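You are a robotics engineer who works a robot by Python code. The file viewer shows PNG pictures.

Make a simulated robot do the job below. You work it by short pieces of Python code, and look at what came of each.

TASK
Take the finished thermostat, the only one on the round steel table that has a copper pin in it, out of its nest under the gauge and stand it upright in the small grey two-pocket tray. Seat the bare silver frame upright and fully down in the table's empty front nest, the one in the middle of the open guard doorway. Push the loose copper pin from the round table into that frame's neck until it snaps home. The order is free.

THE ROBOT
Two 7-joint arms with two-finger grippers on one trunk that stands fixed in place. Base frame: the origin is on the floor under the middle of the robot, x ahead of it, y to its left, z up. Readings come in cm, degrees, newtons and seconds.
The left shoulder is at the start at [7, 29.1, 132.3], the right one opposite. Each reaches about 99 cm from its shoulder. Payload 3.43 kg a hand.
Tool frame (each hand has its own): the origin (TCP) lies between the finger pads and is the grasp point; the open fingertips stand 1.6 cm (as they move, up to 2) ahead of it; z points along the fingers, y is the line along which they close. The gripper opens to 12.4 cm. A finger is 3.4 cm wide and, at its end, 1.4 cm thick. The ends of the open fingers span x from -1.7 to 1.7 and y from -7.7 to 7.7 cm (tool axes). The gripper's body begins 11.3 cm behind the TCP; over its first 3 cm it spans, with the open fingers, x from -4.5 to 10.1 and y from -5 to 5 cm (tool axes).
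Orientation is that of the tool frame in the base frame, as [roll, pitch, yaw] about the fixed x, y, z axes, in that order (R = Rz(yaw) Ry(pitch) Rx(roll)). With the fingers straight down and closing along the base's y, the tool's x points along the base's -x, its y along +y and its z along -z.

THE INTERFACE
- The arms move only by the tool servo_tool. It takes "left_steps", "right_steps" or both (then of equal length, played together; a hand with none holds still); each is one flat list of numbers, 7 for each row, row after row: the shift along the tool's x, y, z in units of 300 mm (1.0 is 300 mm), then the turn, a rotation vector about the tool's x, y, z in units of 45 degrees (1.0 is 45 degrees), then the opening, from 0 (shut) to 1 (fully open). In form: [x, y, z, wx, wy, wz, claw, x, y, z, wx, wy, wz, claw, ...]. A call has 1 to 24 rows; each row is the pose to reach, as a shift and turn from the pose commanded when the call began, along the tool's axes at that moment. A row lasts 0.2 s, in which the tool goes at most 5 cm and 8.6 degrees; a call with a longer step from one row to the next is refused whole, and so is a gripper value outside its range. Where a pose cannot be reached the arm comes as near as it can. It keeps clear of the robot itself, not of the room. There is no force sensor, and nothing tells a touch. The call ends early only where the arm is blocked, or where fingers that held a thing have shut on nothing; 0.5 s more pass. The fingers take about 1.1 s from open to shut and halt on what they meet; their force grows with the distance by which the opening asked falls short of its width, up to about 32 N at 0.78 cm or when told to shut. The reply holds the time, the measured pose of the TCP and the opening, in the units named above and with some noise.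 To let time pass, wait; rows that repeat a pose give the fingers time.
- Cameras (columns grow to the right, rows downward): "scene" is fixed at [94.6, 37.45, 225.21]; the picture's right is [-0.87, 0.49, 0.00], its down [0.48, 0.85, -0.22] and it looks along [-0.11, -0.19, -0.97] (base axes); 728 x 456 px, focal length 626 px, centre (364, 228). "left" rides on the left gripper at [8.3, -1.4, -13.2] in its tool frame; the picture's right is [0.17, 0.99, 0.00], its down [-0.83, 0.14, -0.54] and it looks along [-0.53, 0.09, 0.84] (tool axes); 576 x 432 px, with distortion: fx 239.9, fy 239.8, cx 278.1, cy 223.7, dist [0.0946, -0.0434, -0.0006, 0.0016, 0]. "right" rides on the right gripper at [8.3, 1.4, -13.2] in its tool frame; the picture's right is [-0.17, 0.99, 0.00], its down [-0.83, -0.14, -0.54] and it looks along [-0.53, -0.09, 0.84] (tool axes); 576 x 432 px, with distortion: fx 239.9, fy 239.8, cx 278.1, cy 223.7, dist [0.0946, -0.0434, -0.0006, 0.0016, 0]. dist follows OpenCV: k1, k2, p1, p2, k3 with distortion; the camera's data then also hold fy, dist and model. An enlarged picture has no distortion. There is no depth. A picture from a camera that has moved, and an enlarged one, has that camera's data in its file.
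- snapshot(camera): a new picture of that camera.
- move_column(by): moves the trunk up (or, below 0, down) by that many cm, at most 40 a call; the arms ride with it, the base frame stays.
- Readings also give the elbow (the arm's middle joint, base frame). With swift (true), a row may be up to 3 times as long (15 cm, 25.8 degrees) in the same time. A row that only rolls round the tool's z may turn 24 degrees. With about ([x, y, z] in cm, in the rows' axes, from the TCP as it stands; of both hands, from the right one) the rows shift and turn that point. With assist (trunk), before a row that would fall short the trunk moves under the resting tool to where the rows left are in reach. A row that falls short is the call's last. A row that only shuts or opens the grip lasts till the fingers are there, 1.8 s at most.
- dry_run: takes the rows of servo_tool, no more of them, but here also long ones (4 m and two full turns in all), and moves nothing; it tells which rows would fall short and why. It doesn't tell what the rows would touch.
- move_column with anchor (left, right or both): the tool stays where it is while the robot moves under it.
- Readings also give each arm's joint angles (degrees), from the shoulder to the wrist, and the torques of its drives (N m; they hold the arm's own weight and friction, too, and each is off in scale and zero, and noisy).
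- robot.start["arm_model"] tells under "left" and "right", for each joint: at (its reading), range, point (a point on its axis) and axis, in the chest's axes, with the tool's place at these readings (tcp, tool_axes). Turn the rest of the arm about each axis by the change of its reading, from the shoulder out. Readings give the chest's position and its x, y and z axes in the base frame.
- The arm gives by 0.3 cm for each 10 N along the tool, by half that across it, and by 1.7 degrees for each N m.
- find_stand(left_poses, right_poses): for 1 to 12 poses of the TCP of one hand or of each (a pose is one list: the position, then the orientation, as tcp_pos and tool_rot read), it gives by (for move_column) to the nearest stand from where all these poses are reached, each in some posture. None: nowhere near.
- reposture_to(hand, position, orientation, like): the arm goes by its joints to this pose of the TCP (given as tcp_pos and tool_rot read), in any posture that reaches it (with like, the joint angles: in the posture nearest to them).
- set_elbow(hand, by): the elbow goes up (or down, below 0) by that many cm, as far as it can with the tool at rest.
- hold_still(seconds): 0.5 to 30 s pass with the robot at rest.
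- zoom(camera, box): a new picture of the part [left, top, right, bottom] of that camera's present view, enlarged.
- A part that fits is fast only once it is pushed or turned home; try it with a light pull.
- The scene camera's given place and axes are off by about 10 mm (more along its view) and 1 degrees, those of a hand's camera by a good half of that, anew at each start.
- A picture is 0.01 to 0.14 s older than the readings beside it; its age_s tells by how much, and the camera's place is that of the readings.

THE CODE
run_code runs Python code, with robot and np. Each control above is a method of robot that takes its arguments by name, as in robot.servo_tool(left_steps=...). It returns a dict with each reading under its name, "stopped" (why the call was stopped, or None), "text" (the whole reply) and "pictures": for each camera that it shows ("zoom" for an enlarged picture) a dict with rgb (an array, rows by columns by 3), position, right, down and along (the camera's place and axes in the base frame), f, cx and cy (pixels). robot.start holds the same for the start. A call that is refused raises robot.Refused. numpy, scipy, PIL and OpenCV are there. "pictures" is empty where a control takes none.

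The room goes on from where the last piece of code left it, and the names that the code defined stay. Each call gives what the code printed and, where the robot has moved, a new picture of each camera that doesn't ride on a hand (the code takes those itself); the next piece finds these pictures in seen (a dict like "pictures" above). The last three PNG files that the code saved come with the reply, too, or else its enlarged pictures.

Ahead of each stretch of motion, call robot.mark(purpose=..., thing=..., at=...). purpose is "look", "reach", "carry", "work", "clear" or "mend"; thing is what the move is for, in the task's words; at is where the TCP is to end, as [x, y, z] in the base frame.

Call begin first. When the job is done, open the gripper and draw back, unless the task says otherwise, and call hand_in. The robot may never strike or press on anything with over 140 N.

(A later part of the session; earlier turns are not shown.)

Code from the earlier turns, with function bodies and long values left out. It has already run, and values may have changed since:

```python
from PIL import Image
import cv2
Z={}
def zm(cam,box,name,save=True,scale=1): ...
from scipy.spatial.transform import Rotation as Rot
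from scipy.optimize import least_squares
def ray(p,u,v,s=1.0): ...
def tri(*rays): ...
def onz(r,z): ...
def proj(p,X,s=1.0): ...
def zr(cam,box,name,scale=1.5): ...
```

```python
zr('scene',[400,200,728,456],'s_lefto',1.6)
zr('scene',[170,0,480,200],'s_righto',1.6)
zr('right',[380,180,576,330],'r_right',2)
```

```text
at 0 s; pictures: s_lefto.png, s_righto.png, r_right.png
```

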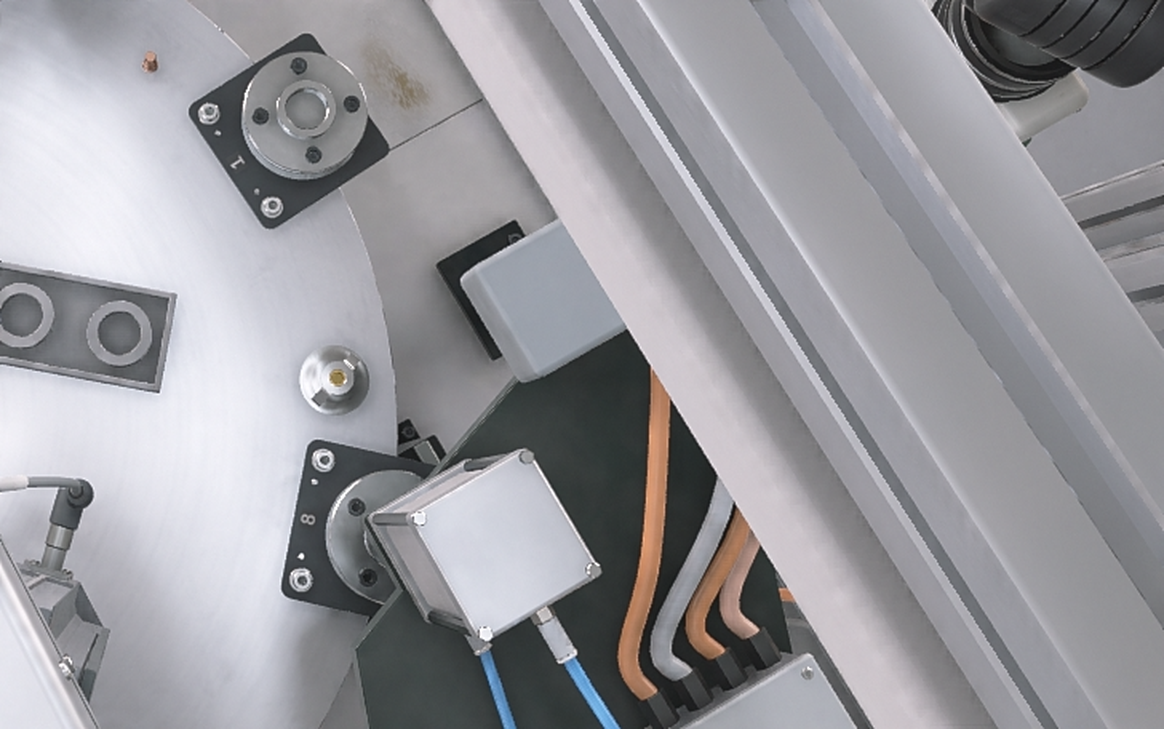

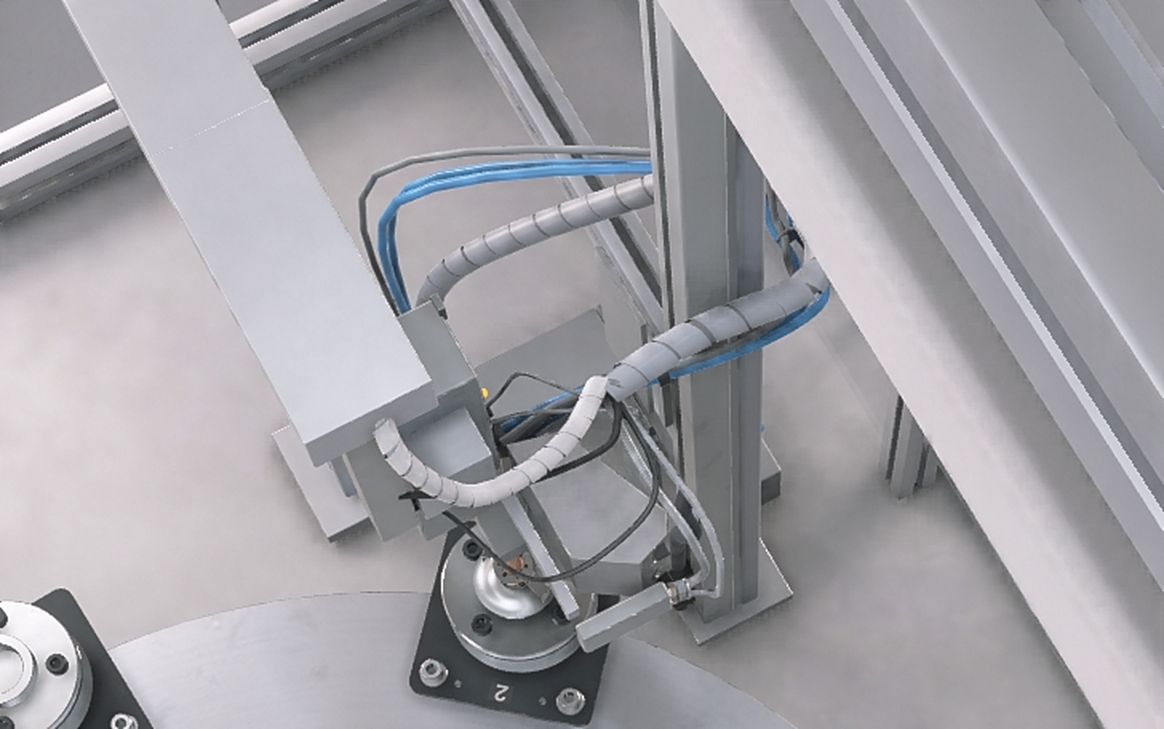

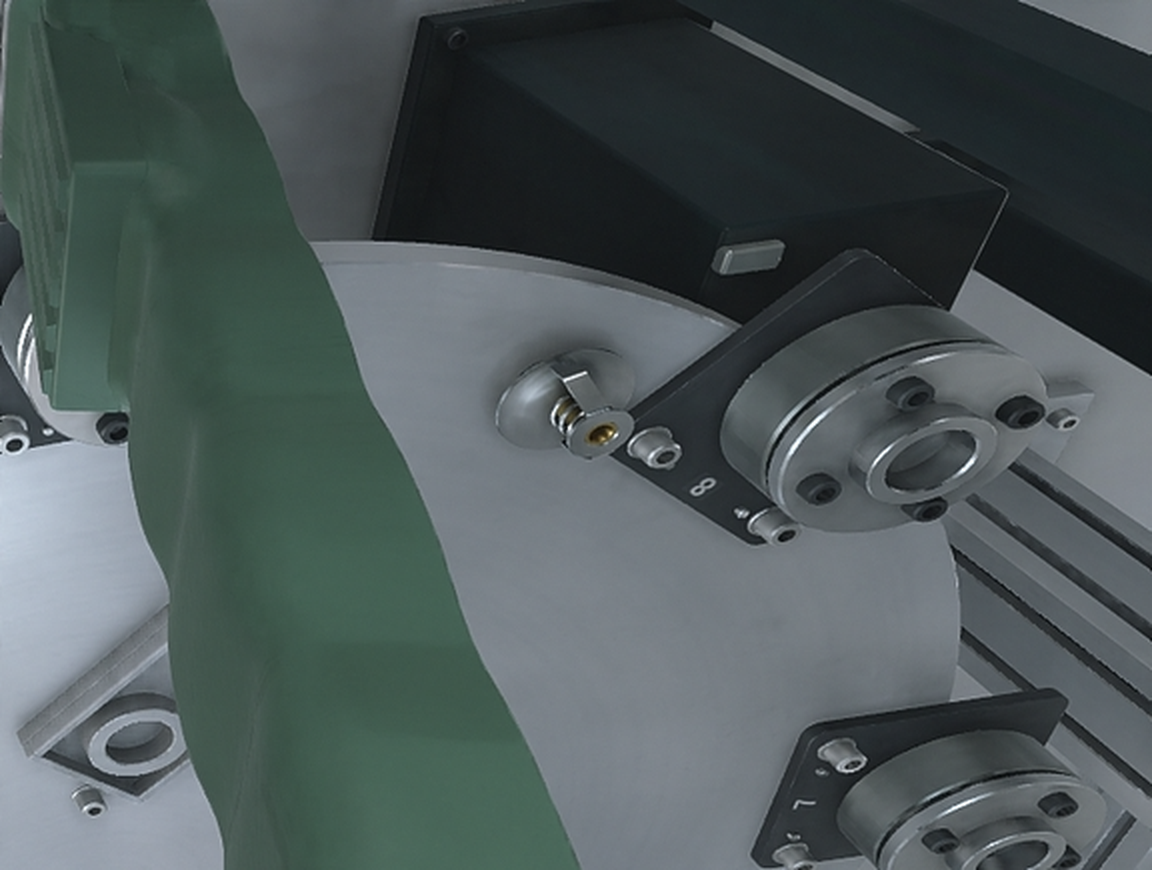

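```python
OBS=[]  # (point, pic, u, v, scale)
def camof(n): return {'s':'scene','l':'left','r':'right'}[n[0]]
def ob(pic,s,**k):
    for n,(u,v) in k.items(): OBS.append((n,pic,u,v,s))
ob('s_th',1.5,b2a=(526,570),b2b=(290,521),k2a=(374,443),k2c=(359,314))
ob('s_nest',1.5,pintop=(258,188),b1a=(416,335),b1b=(584,585),k1a=(654,212),k1b=(552,347),k1c=(694,450),k1d=(796,313),n1=(675,327))
ob('s_tray',1.5,frtop=(917,408),b8a=(888,593),c1=(23,325),t1=(203,265),t2=(425,305))
ob('l_th',1.5,pintop=(772,291),thtop=(116,496),b2a=(516,348),b2b=(408,450),gb=(54,553),k2b=(329,360),k2a=(319,441),k2d=(175,307))
ob('r_th',1.5,pintop=(724,186),thtop=(207,537),b2a=(393,321),gb=(326,586),k2b=(286,366))
ob('r_fr',1.5,frtop=(315,397),b8a=(397,426),b8b=(548,526))
ob('l_low',2,b1b=(933,42),t1=(908,310),t2=(988,255),c1=(896,361),cc=(925,435),c2=(945,520),c4=(1059,447),b5b=(1019,705))
ob('r_low',2,b1a=(860,36),c1=(927,339),cc=(930,410),c0=(796,447),c2=(943,494),b5a=(880,688),b5b=(989,675))
ob('s_mid',1.6,c0=(274,228),c1=(601,275),c2=(210,565),cc=(412,419))
ob('l_up',2,pa=(502,459),pb=(623,477),pc=(629,739),h1=(207,193),h2=(476,238),h3=(874,278),h4=(917,317),seam=(286,331),h5=(286,165),h6=(504,203))
ob('r_up',2,pa=(638,450),pb=(770,427),pc=(759,703),h1=(171,305),h2=(446,255),h3=(797,159),h4=(960,167),seam=(390,397),h5=(117,269),h6=(340,228))
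ob('s_lefto',1.6,b8b=(301,580))
def corr(p,c):
    q=dict(p); B=np.stack([p['right'],p['down'],p['along']],1)
    U,_,Vt=np.linalg.svd(B); B=U@Vt
    q['position']=np.array(p['position'])+B@c[:3]
    B=B@Rot.from_rotvec(c[3:]).as_matrix()
    q['right'],q['down'],q['along']=B.T
    return q
CAL={c:np.zeros(6) for c in ['scene','left','right']}
SAMEZ=[['b2a','b2b','b1a','b1b','b8a','b8b','b5b'],['c0','c1','c2'],['h1','h2'],['h3','h4'],['h5','h6'],['pa','pb'],['t1','t2'],['k2a','k2b','k2c','k2d','k1a','k1b','k1c','k1d']]
P={}
def cp(n): return corr(Z[n],CAL[camof(n)])
def BA(verbose=True):
    global P
    names=sorted({o[0] for o in OBS})
    names=[n for n in names if len({tuple(np.round(Z[o[1]]['position']/2)) for o in OBS if o[0]==n})>1]
    X0=[tri(*[ray(cp(o[1]),*o[2:]) for o in OBS if o[0]==n])[0] for n in names]
    cams=['scene','left','right']
    obs=[o for o in OBS if o[0] in names]
    def res(x):
        C={c:x[6*i:6*i+6] for i,c in enumerate(cams)}; X=dict(zip(names,x[18:].reshape(-1,3)))
        r=[]; pc={n:corr(Z[n],C[camof(n)]) for n in {o[1] for o in obs}}
        for n,pic,u,v,s in obs:
            p=pc[pic]; sig=(0.0004 if pic[0]=='s' else 0.0012)*p['f']*s
            r+=list((proj(p,X[n],s)[0]-[u,v])/sig)
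        r+=list(C['scene']/[1,1,1.5,.0175,.0175,.0175]*1.3)
        for c in cams[1:]: r+=list(C[c]/[.55,.55,.7,.01,.01,.01]*1.3)
        for g in SAMEZ:
            zz=np.array([X[n][2] for n in g if n in X])
            if len(zz)>1: r+=list((zz-zz.mean())/0.03)
        return np.array(r)
    sol=least_squares(res,np.concatenate([CAL[c] for c in cams]+X0),loss='soft_l1',x_scale='jac')
    for i,c in enumerate(cams): CAL[c]=sol.x[6*i:6*i+6]
    P=dict(zip(names,sol.x[18:].reshape(-1,3)))
    r=res(sol.x)
    if verbose:
        for c in cams: print(c,CAL[c][:3],np.degrees(CAL[c][3:]))
        for n in names: print(n,P[n],[ (o[1],round(float(np.hypot(*r[2*i:2*i+2])),1)) for i,o in enumerate(obs) if o[0]==n])
BA()
```

```text
scene [-0.26 -0.6  -1.23] [ 0.94 -0.66 -0.63]
left [-0.12 -0.36 -0.61] [ 0.4  -0.32  0.37]
right [0.72 0.13 1.95] [-0.25  0.55  0.1 ]
b1a [76.33 13.73 97.44] [('s_nest', 0.4), ('r_low', 0.6)]
b1b [75.69 22.11 97.43] [('s_nest', 0.8), ('l_low', 2.1)]
b2a [84.69 -2.74 97.45] [('s_th', 0.4), ('l_th', 0.2), ('r_th', 0.8)]
b2b [91.06 -8.28 97.45] [('s_th', 0.3), ('l_th', 0.6)]
b5b [144.48  27.22  97.44] [('l_low', 0.8), ('r_low', 0.7)]
b8a [81.56 39.73 97.45] [('s_tray', 0.1), ('r_fr', 0.2)]
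b8b [87.08 45.99 97.45] [('r_fr', 0.6), ('s_lefto', 0.4)]
c0 [111.6   11.74  96.8 ] [('r_low', 0.2), ('s_mid', 0.1)]
c1 [101.64  19.17  96.81] [('s_tray', 0.7), ('l_low', 0.7), ('r_low', 0.1), ('s_mid', 0.4)]
c2 [119.03  21.69  96.8 ] [('l_low', 0.3), ('r_low', 0.5), ('s_mid', 0.1)]
cc [110.29  20.41  96.07] [('l_low', 0.8), ('r_low', 0.7), ('s_mid', 0.3)]
frtop [78.1  35.22 99.16] [('s_tray', 0.2), ('r_fr', 0.2)]
gb [ 80.26  -5.78 110.63] [('l_th', 0.2), ('r_th', 0.2)]
h1 [48.69 12.17 61.47] [('l_up', 0.2), ('r_up', 0.2)]
h2 [48.64 28.22 61.47] [('l_up', 0.2), ('r_up', 0.2)]
h3 [48.18 53.08 53.51] [('l_up', 14.2), ('r_up', 5.1)]
h4 [49.7  60.   53.52] [('l_up', 20.1), ('r_up', 31.7)]
h5 [48.76 12.16 41.81] [('l_up', 0.1), ('r_up', 0.0)]
h6 [48.75 28.3  41.81] [('l_up', 0.1), ('r_up', 0.1)]
k2a [ 87.35  -8.32 100.42] [('s_th', 0.3), ('l_th', 0.5)]
k2b [ 82.97  -6.6  100.43] [('l_th', 0.3), ('r_th', 0.4)]
pa [56.66 32.06 77.82] [('l_up', 0.3), ('r_up', 0.2)]
pb [56.62 38.48 77.82] [('l_up', 0.3), ('r_up', 0.3)]
pc [72.5  41.46 77.61] [('l_up', 0.6), ('r_up', 0.6)]
pintop [78.39  8.36 99.23] [('s_nest', 0.3), ('l_th', 0.4), ('r_th', 0.6)]
seam [52.49 20.24 75.76] [('l_up', 0.3), ('r_up', 0.3)]
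t1 [95.63 20.37 97.69] [('s_tray', 0.4), ('l_low', 0.8)]
t2 [90.03 24.88 97.7 ] [('s_tray', 0.5), ('l_low', 0.9)]
thtop [ 84.26  -9.64 105.74] [('l_th', 0.2), ('r_th', 0.3)]
at 0 s; pictures: none, as the robot has not moved
```

```python
OBS[:]=[o for o in OBS if o[0] not in('h3','h4')]
BA()
```

```text
scene [-0.28 -0.58 -1.17] [ 0.96 -0.63 -0.63]
left [-0.12 -0.38 -0.63] [ 0.4  -0.35  0.36]
right [0.71 0.13 1.92] [-0.24  0.57  0.1 ]
b1a [76.27 13.72 97.52] [('s_nest', 0.4), ('r_low', 0.6)]
b1b [75.63 22.1  97.51] [('s_nest', 0.8), ('l_low', 2.3)]
b2a [84.62 -2.73 97.53] [('s_th', 0.4), ('l_th', 0.2), ('r_th', 0.8)]
b2b [90.98 -8.26 97.53] [('s_th', 0.3), ('l_th', 0.6)]
b5b [144.33  27.21  97.52] [('l_low', 0.9), ('r_low', 0.8)]
b8a [81.49 39.7  97.53] [('s_tray', 0.1), ('r_fr', 0.2)]
b8b [87.01 45.96 97.53] [('r_fr', 0.7), ('s_lefto', 0.4)]
c0 [111.51  11.74  96.87] [('r_low', 0.3), ('s_mid', 0.1)]
c1 [101.55  19.17  96.88] [('s_tray', 0.7), ('l_low', 0.7), ('r_low', 0.1), ('s_mid', 0.4)]
c2 [118.92  21.68  96.87] [('l_low', 0.3), ('r_low', 0.4), ('s_mid', 0.1)]
cc [110.19  20.4   96.14] [('l_low', 0.8), ('r_low', 0.6), ('s_mid', 0.3)]
frtop [78.04 35.2  99.24] [('s_tray', 0.2), ('r_fr', 0.2)]
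gb [ 80.21  -5.77 110.68] [('l_th', 0.1), ('r_th', 0.2)]
h1 [48.65 12.17 61.63] [('l_up', 0.2), ('r_up', 0.2)]
h2 [48.6  28.19 61.63] [('l_up', 0.2), ('r_up', 0.2)]
h5 [48.71 12.17 42.05] [('l_up', 0.1), ('r_up', 0.1)]
h6 [48.71 28.27 42.05] [('l_up', 0.0), ('r_up', 0.0)]
k2a [ 87.28  -8.3  100.5 ] [('s_th', 0.3), ('l_th', 0.5)]
k2b [ 82.9   -6.58 100.5 ] [('l_th', 0.3), ('r_th', 0.4)]
pa [56.61 32.03 77.94] [('l_up', 0.3), ('r_up', 0.2)]
pb [56.56 38.44 77.94] [('l_up', 0.2), ('r_up', 0.2)]
pc [72.42 41.41 77.74] [('l_up', 0.5), ('r_up', 0.5)]
pintop [78.33  8.36 99.3 ] [('s_nest', 0.4), ('l_th', 0.4), ('r_th', 0.5)]
seam [52.45 20.23 75.88] [('l_up', 0.3), ('r_up', 0.3)]
t1 [95.55 20.36 97.76] [('s_tray', 0.4), ('l_low', 0.8)]
t2 [89.96 24.87 97.77] [('s_tray', 0.5), ('l_low', 0.9)]
thtop [ 84.2   -9.62 105.8 ] [('l_th', 0.2), ('r_th', 0.2)]
at 0 s; pictures: none, as the robot has not moved
```

```python
zr('left',[0,285,120,385],'l_g',2)
zr('right',[255,305,385,425],'r_g',2)
zr('scene',[275,105,385,195],'s_g',1.6)
```

```text
at 0 s; pictures: l_g.png, r_g.png, s_g.png
```

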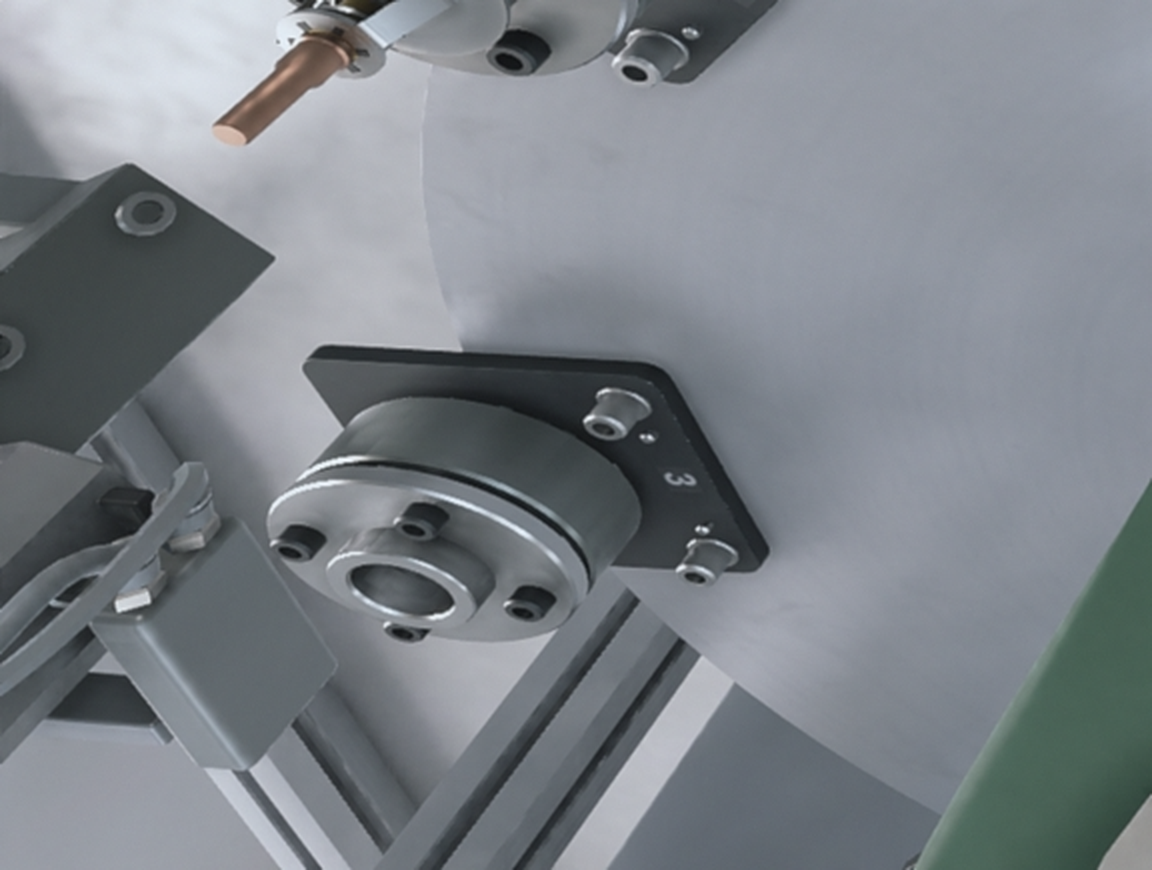

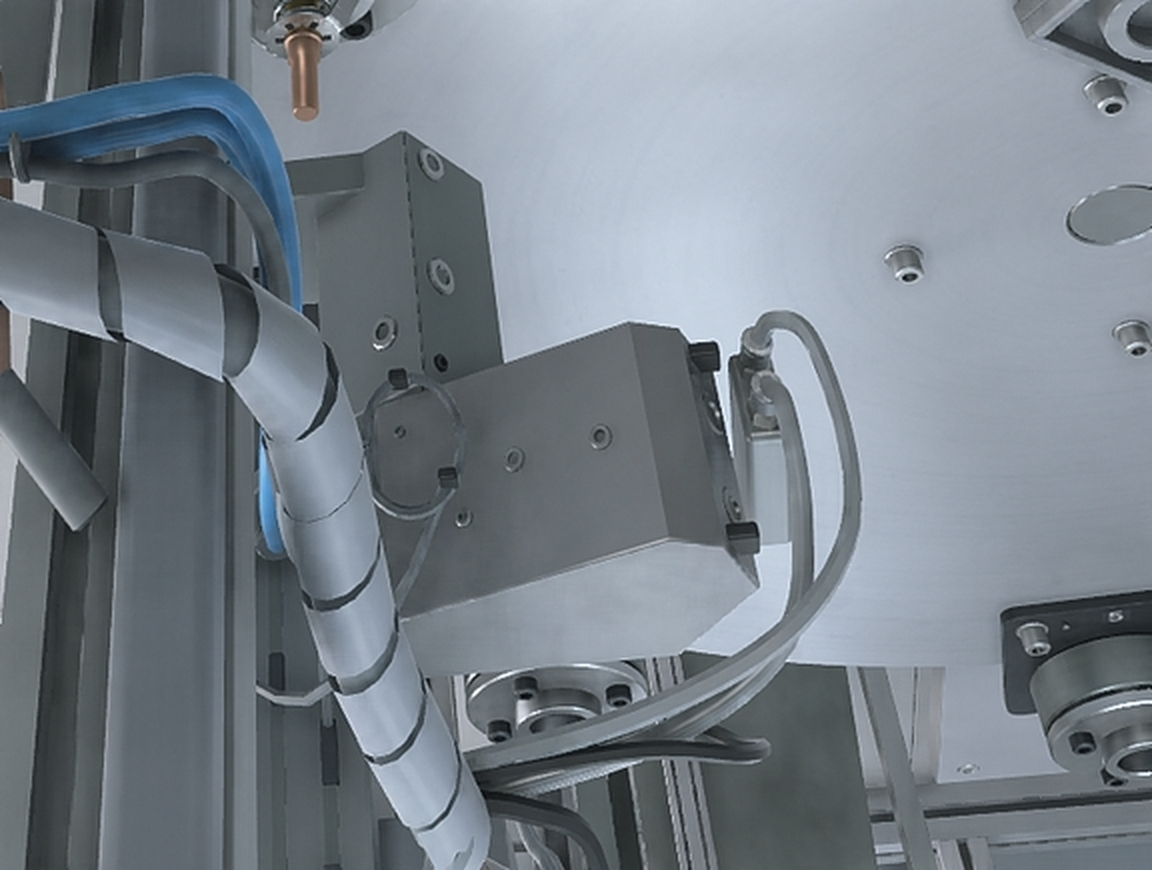

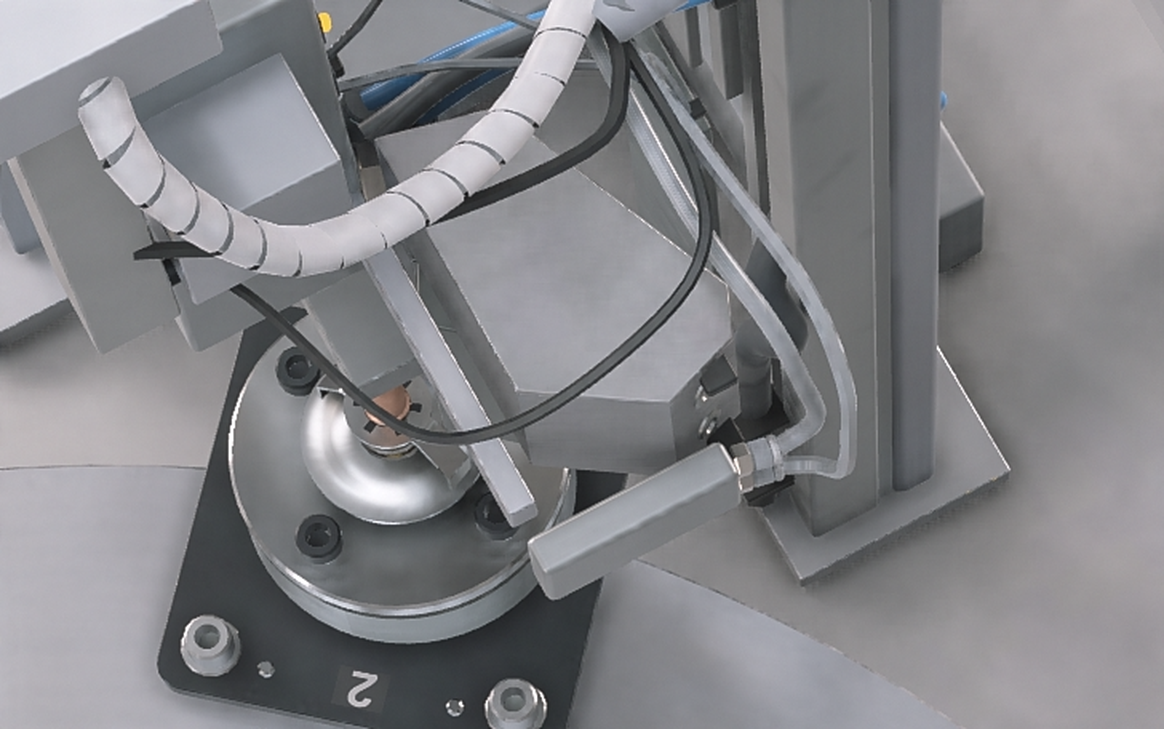

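```python
S={'s_th':1.5,'s_nest':1.5,'s_tray':1.5,'l_th':1.5,'r_th':1.5,'r_fr':1.5,'l_low':2,'r_low':2,'l_mid':2,'s_mid':1.6,'l_up':2,'r_up':2,'s_lefto':1.6,'s_righto':1.6,'r_right':2,'l_g':2,'r_g':2,'s_g':1.6}
Z['l_0']=robot.snapshot(camera='left')['pictures']['left'];Z['r_0']=robot.snapshot(camera='right')['pictures']['right'];Z['s_0']=robot.snapshot(camera='scene')['pictures']['scene']
S.update(l_0=2,r_0=2,s_0=1)
def R_(n,u,v): return ray(cp(n),u,v,S[n])
def T(lbl,*a):
    X,e=tri(*[R_(*x) for x in a]); print(lbl,X,e); return X
T('gauge plate bottom corner near',('l_g',130,165),('r_g',404,131))
T('gauge plate bottom corner far',('l_g',274,258),('r_g',483,184))
T('gauge bolt2',('l_g',2,346),('r_g',441,276))
T('grey block top a',('s_g',670,403),('r_g',758,586))
T('grey block top b',('s_g',730,290),('r_g',668,538))
T('grey block top c',('s_g',517,391),('r_g',683,652))
T('grey block low',('l_g',20,443),('r_g',630,322))
T('black bolt low',('l_g',140,503),('r_g',712,355))
T('cyl top far',('l_g',232,768),('s_g',540,562))
T('cyl top near',('l_g',125,625),('s_g',732,470))
T('cyl low far',('l_g',335,668),('s_g',555,598))
T('cyl fitting low',('l_g',197,520),('r_g',757,345))
T('black cable',('s_g',450,438),('r_g',768,748))
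print('col base',[onz(R_('s_g',*uv),77) for uv in [(815,535),(875,507),(930,482)]])
print('door post r base',[onz(R_('s_righto',*uv),76) for uv in [(893,497),(935,483),(880,478)]],onz(R_('r_0',512,297),76),onz(R_('r_0',498,297),76))
print('door post l base',onz(R_('l_up',770,353),76),onz(R_('l_up',765,400),76),onz(R_('r_up',930,375),76))
for a in [(463,280),(525,380)]:
  for b in [(505,460),(430,605),(490,535),(470,665),(440,545)]:
    T(str((a,b)),('s_lefto',*a),('l_mid',*b))
print('nest1',onz(R_('s_nest',675,327),101))
print('panel', onz(R_('r_0',357,300),120),onz(R_('r_0',357,300),110))
```

```text
gauge plate bottom corner near [ 79.62  -6.39 110.03] [0.01 0.01]
gauge plate bottom corner far [ 82.24  -4.52 110.09] [0.01 0.01]
gauge bolt2 [ 80.35  -5.81 113.73] [0.03 0.03]
grey block top a [ 80.32   0.31 121.56] [0.07 0.07]
grey block top b [ 77.92  -1.46 121.51] [0.02 0.02]
grey block top c [ 83.13  -1.48 121.58] [0.14 0.14]
grey block low [ 77.66  -1.43 116.99] [0.02 0.02]
black bolt low [ 78.75   0.34 117.3 ] [0.02 0.02]
cyl top far [ 84.28   1.23 118.96] [0.01 0.01]
cyl top near [ 79.47   1.33 118.96] [0.06 0.06]
cyl low far [ 84.21   1.56 117.13] [0.01 0.01]
cyl fitting low [ 78.75   1.39 117.34] [0.12 0.12]
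black cable [ 84.99  -0.29 123.01] [0.53 0.53]
col base [array([72.33, -9.41, 77.  ]), array([70.26, -9.32, 77.  ]), array([68.37, -9.22, 77.  ])]
door post r base [array([ 56.14, -11.65,  76.  ]), array([ 53.03, -11.14,  76.  ]), array([ 56.24, -13.33,  76.  ])] [ 52.99 -11.37  76.  ] [ 52.7  -13.19  76.  ]
door post l base [49.54 45.03 76.  ] [51.91 45.31 76.  ] [55.9  47.18 76.  ]
((463, 280), (505, 460)) [ 68.07  32.1  106.25] [1.56 1.56]
((463, 280), (430, 605)) [ 69.25  31.54 112.39] [2.31 2.31]
((463, 280), (490, 535)) [ 68.76  32.19 109.38] [1.56 1.56]
((463, 280), (470, 665)) [ 69.8   32.4  114.06] [1.48 1.48]
((463, 280), (440, 545)) [ 68.75  31.43 110.22] [2.36 2.36]
((525, 380), (505, 460)) [ 67.57  36.01 107.6 ] [5.34 5.34]
((525, 380), (430, 605)) [ 68.65  35.3  113.64] [5.87 5.87]
((525, 380), (490, 535)) [ 68.26  35.99 110.55] [5.25 5.25]
((525, 380), (470, 665)) [ 69.33  36.04 114.95] [5.03 5.03]
((525, 380), (440, 545)) [ 68.14  35.26 111.63] [5.99 5.99]
nest1 [ 70.53  17.53 101.  ]
panel [ 40.5  -12.24 120.  ] [ 42.71 -16.6  110.  ]
at 0 s; pictures: none, as the robot has not moved
```

```python
def plane(n,a,b):
    o,d1=R_(n,*a);_,d2=R_(n,*b);N=np.cross(d1,d2);return o,N/np.linalg.norm(N)
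def hit(r,pl):
    o,d=r;return o+d*((pl[0]-o)@pl[1])/(d@pl[1])
pl=plane('s_lefto',(520,382),(357,650))
for uv in [(430,608),(470,660),(590,762),(705,845)]: print(hit(R_('l_mid',*uv),pl))
for x in [55,57,59]:
    print(x,[hit(R_('l_mid',*uv),(np.array([x,0,0]),np.array([1.,0,0]))) for uv in [(505,460),(490,535),(630,485),(478,640),(500,570)]])
for z in [120,140,160,180,190]:
    print(z,'greybox',onz(R_('s_lefto',463,280),z),onz(R_('s_lefto',525,380),z),'beam',onz(R_('s_lefto',430,0),z),onz(R_('s_lefto',875,728),z),onz(R_('s_lefto',930,5),z),'big box',onz(R_('s_mid',570,435),z),onz(R_('s_mid',10,725),z))
print('cyl', [onz(R_('s_lefto',*uv),140) for uv in [(420,517),(525,457)]])
zr('left',[190,240,420,432],'l_c',2)
zr('scene',[500,0,728,270],'s_robot',1.6)
zr('right',[0,100,280,432],'r_panel',2)
```

```text
[ 55.47  31.8  124.02]
[ 56.93  32.58 123.95]
[ 61.52  35.17 122.76]
[ 67.36  38.53 120.88]
55 [array([ 55.  ,  32.51, 120.28]), array([ 55.  ,  32.61, 122.47]), array([ 55.  ,  35.22, 120.59]), array([ 55.  ,  32.89, 125.02]), array([ 55.  ,  32.97, 123.33])]
57 [array([ 57.  ,  32.21, 118.12]), array([ 57.  ,  32.32, 120.56]), array([ 57.  ,  35.23, 118.46]), array([ 57.  ,  32.63, 123.4 ]), array([ 57.  ,  32.72, 121.52])]
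59 [array([ 59.  ,  31.91, 115.96]), array([ 59.  ,  32.03, 118.64]), array([ 59.  ,  35.23, 116.34]), array([ 59.  ,  32.37, 121.78]), array([ 59.  ,  32.47, 119.71])]
120 greybox [ 71.26  34.04 120.  ] [ 71.12  40.85 120.  ] beam [ 64.05  18.15 120.  ] [ 64.03  66.75 120.  ] [ 37.14  33.25 120.  ] big box [103.36  26.18 120.  ] [121.83  25.76 120.  ]
140 greybox [ 75.66  34.61 140.  ] [ 75.55  40.13 140.  ] beam [ 69.81  21.7  140.  ] [ 69.78  61.17 140.  ] [ 47.95  33.97 140.  ] big box [101.73  28.22 140.  ] [116.74  27.88 140.  ]
160 greybox [ 80.06  35.17 160.  ] [ 79.97  39.42 160.  ] beam [ 75.56  25.25 160.  ] [ 75.54  55.59 160.  ] [ 58.76  34.68 160.  ] big box [100.1   30.26 160.  ] [111.64  30.   160.  ]
180 greybox [ 84.46  35.74 180.  ] [ 84.4  38.7 180. ] beam [ 81.32  28.8  180.  ] [ 81.3   50.01 180.  ] [ 69.57  35.39 180.  ] big box [ 98.47  32.3  180.  ] [106.54  32.12 180.  ]
190 greybox [ 86.66  36.02 190.  ] [ 86.61  38.35 190.  ] beam [ 84.19  30.57 190.  ] [ 84.18  47.22 190.  ] [ 74.97  35.75 190.  ] big box [ 97.66  33.32 190.  ] [103.99  33.18 190.  ]
cyl [array([ 83.21,  43.2 , 140.  ]), array([ 77.44,  43.21, 140.  ])]
at 0 s; pictures: l_c.png, s_robot.png, r_panel.png
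```

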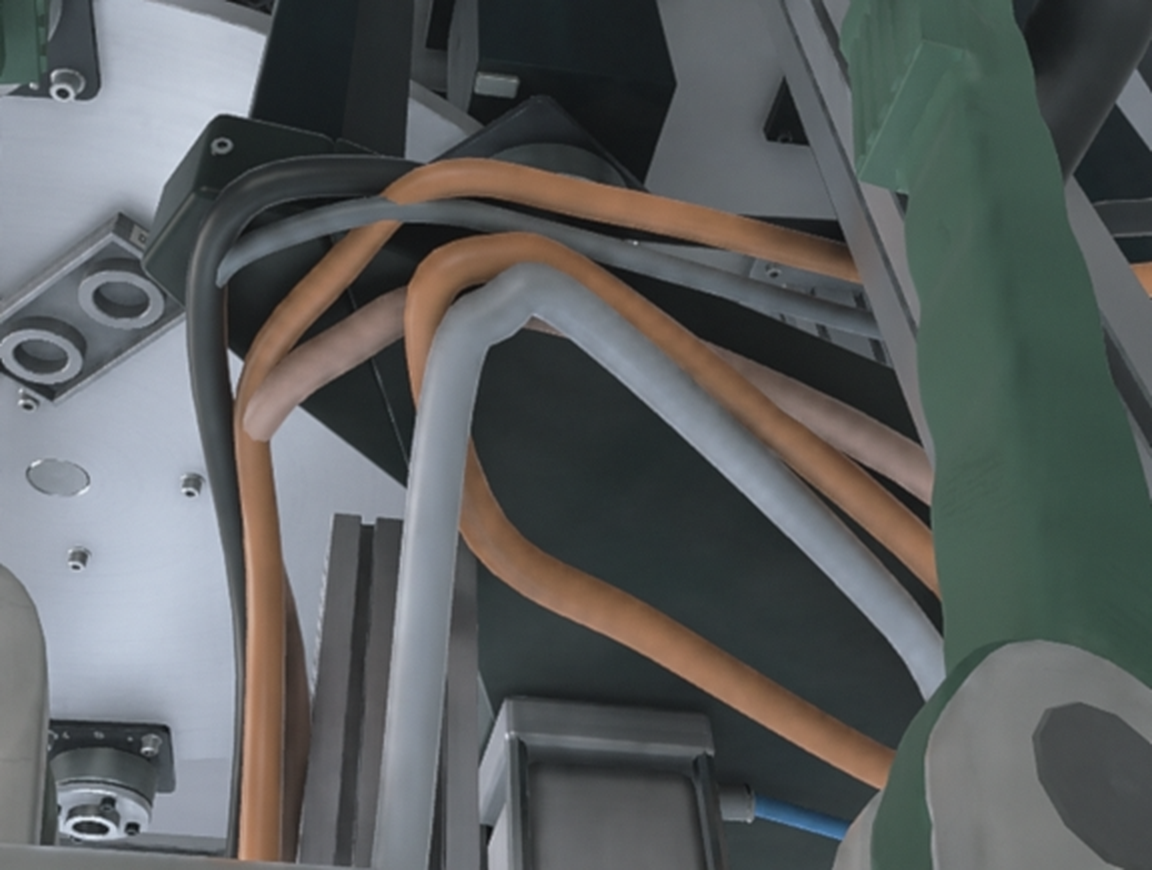

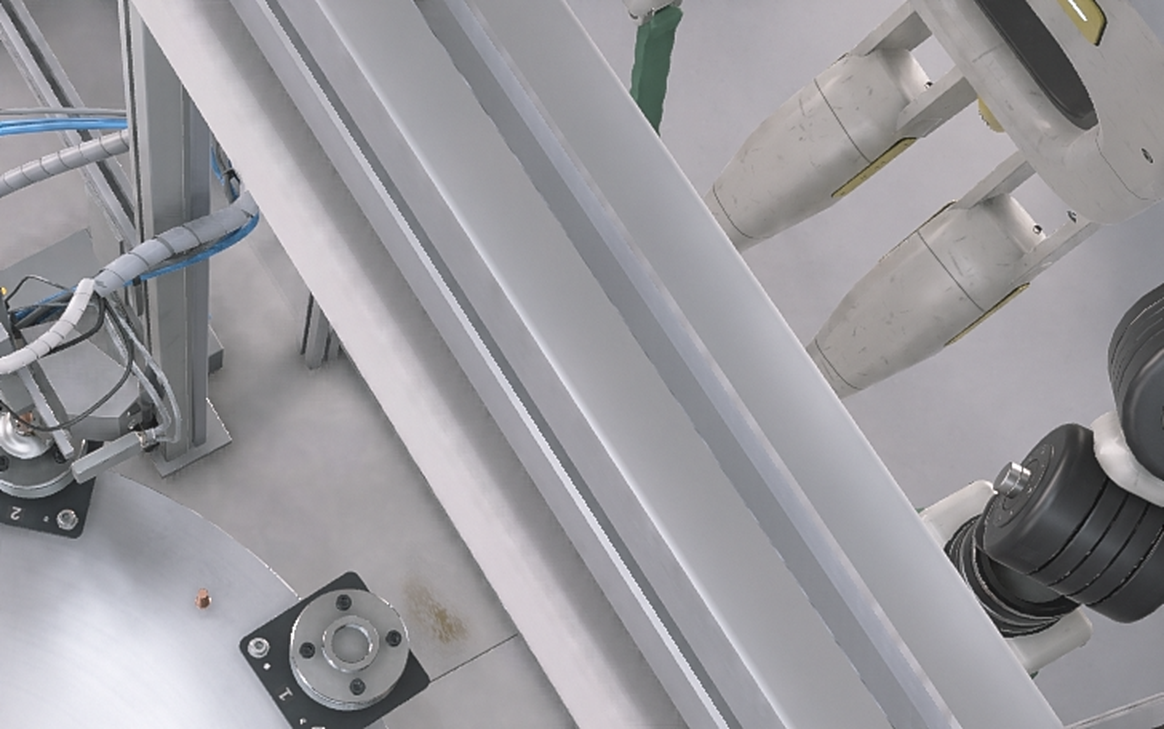

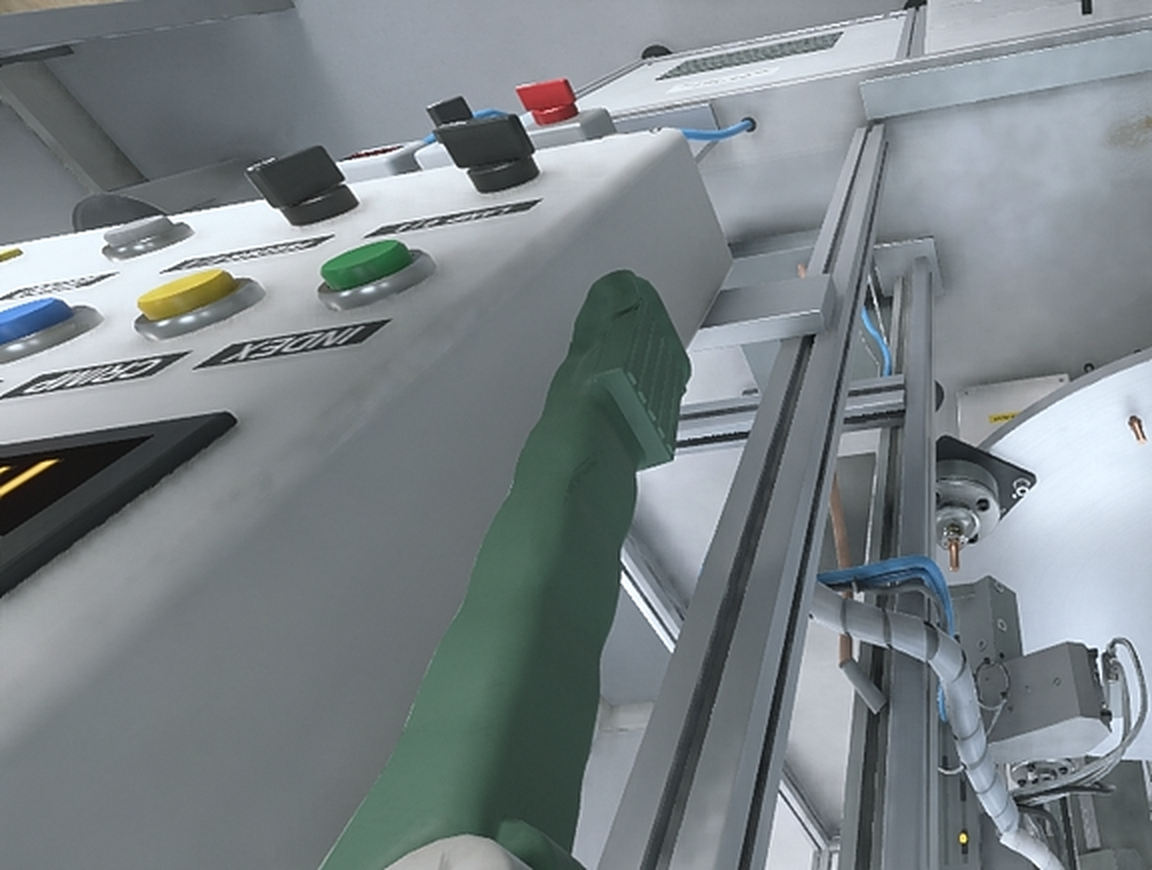

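```python
zr('left',[120,170,230,290],'l_f1',2);S['l_f1']=2
zr('right',[110,190,220,300],'r_f1',2);S['r_f1']=2
zr('right',[455,232,500,266],'r_fr2',2);S['r_fr2']=2
```

```text
at 0 s; pictures: l_f1.png, r_f1.png, r_fr2.png
```

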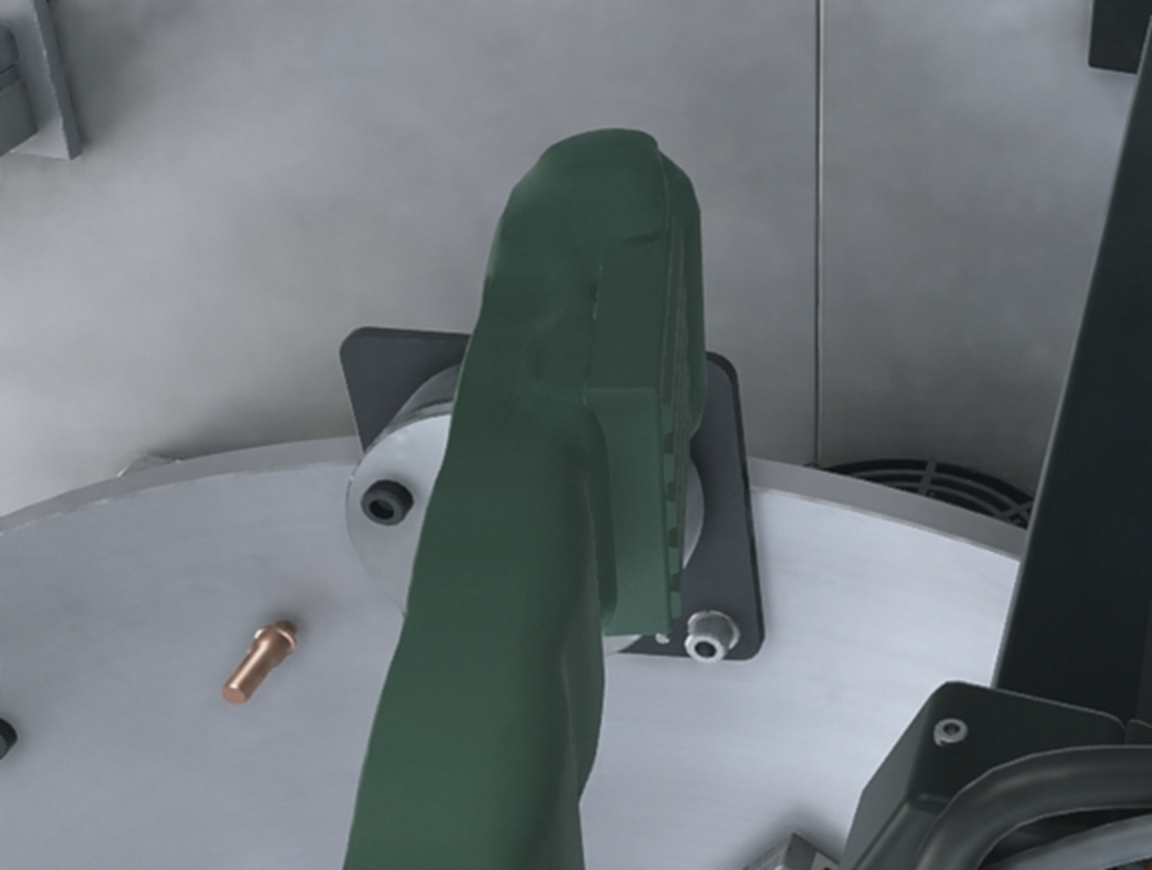

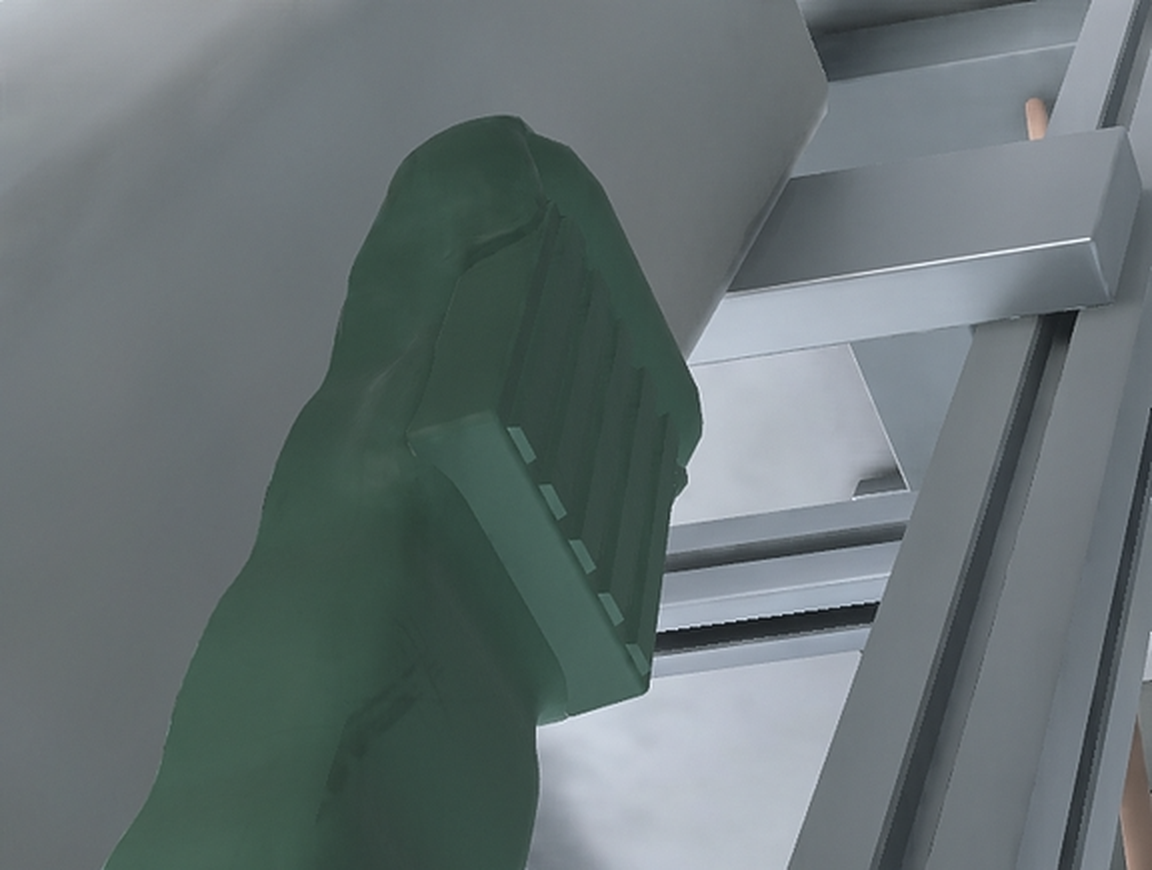

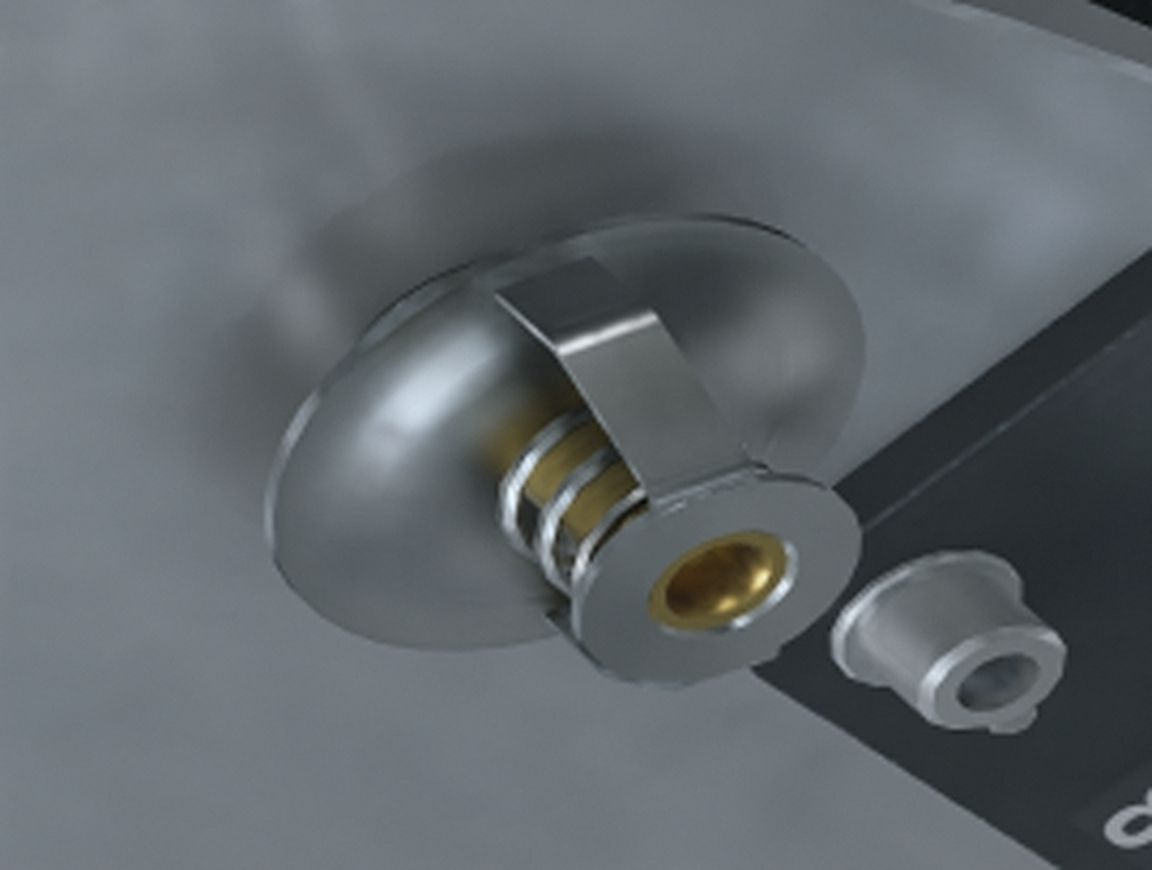

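```python
zr('left',[8,262,68,307],'l_th2',2);S['l_th2']=2
zr('right',[335,252,371,279],'r_pin',2);S['r_pin']=2
zr('right',[258,280,318,325],'r_th2',2);S['r_th2']=2
```

```text
at 0 s; pictures: l_th2.png, r_pin.png, r_th2.png
```

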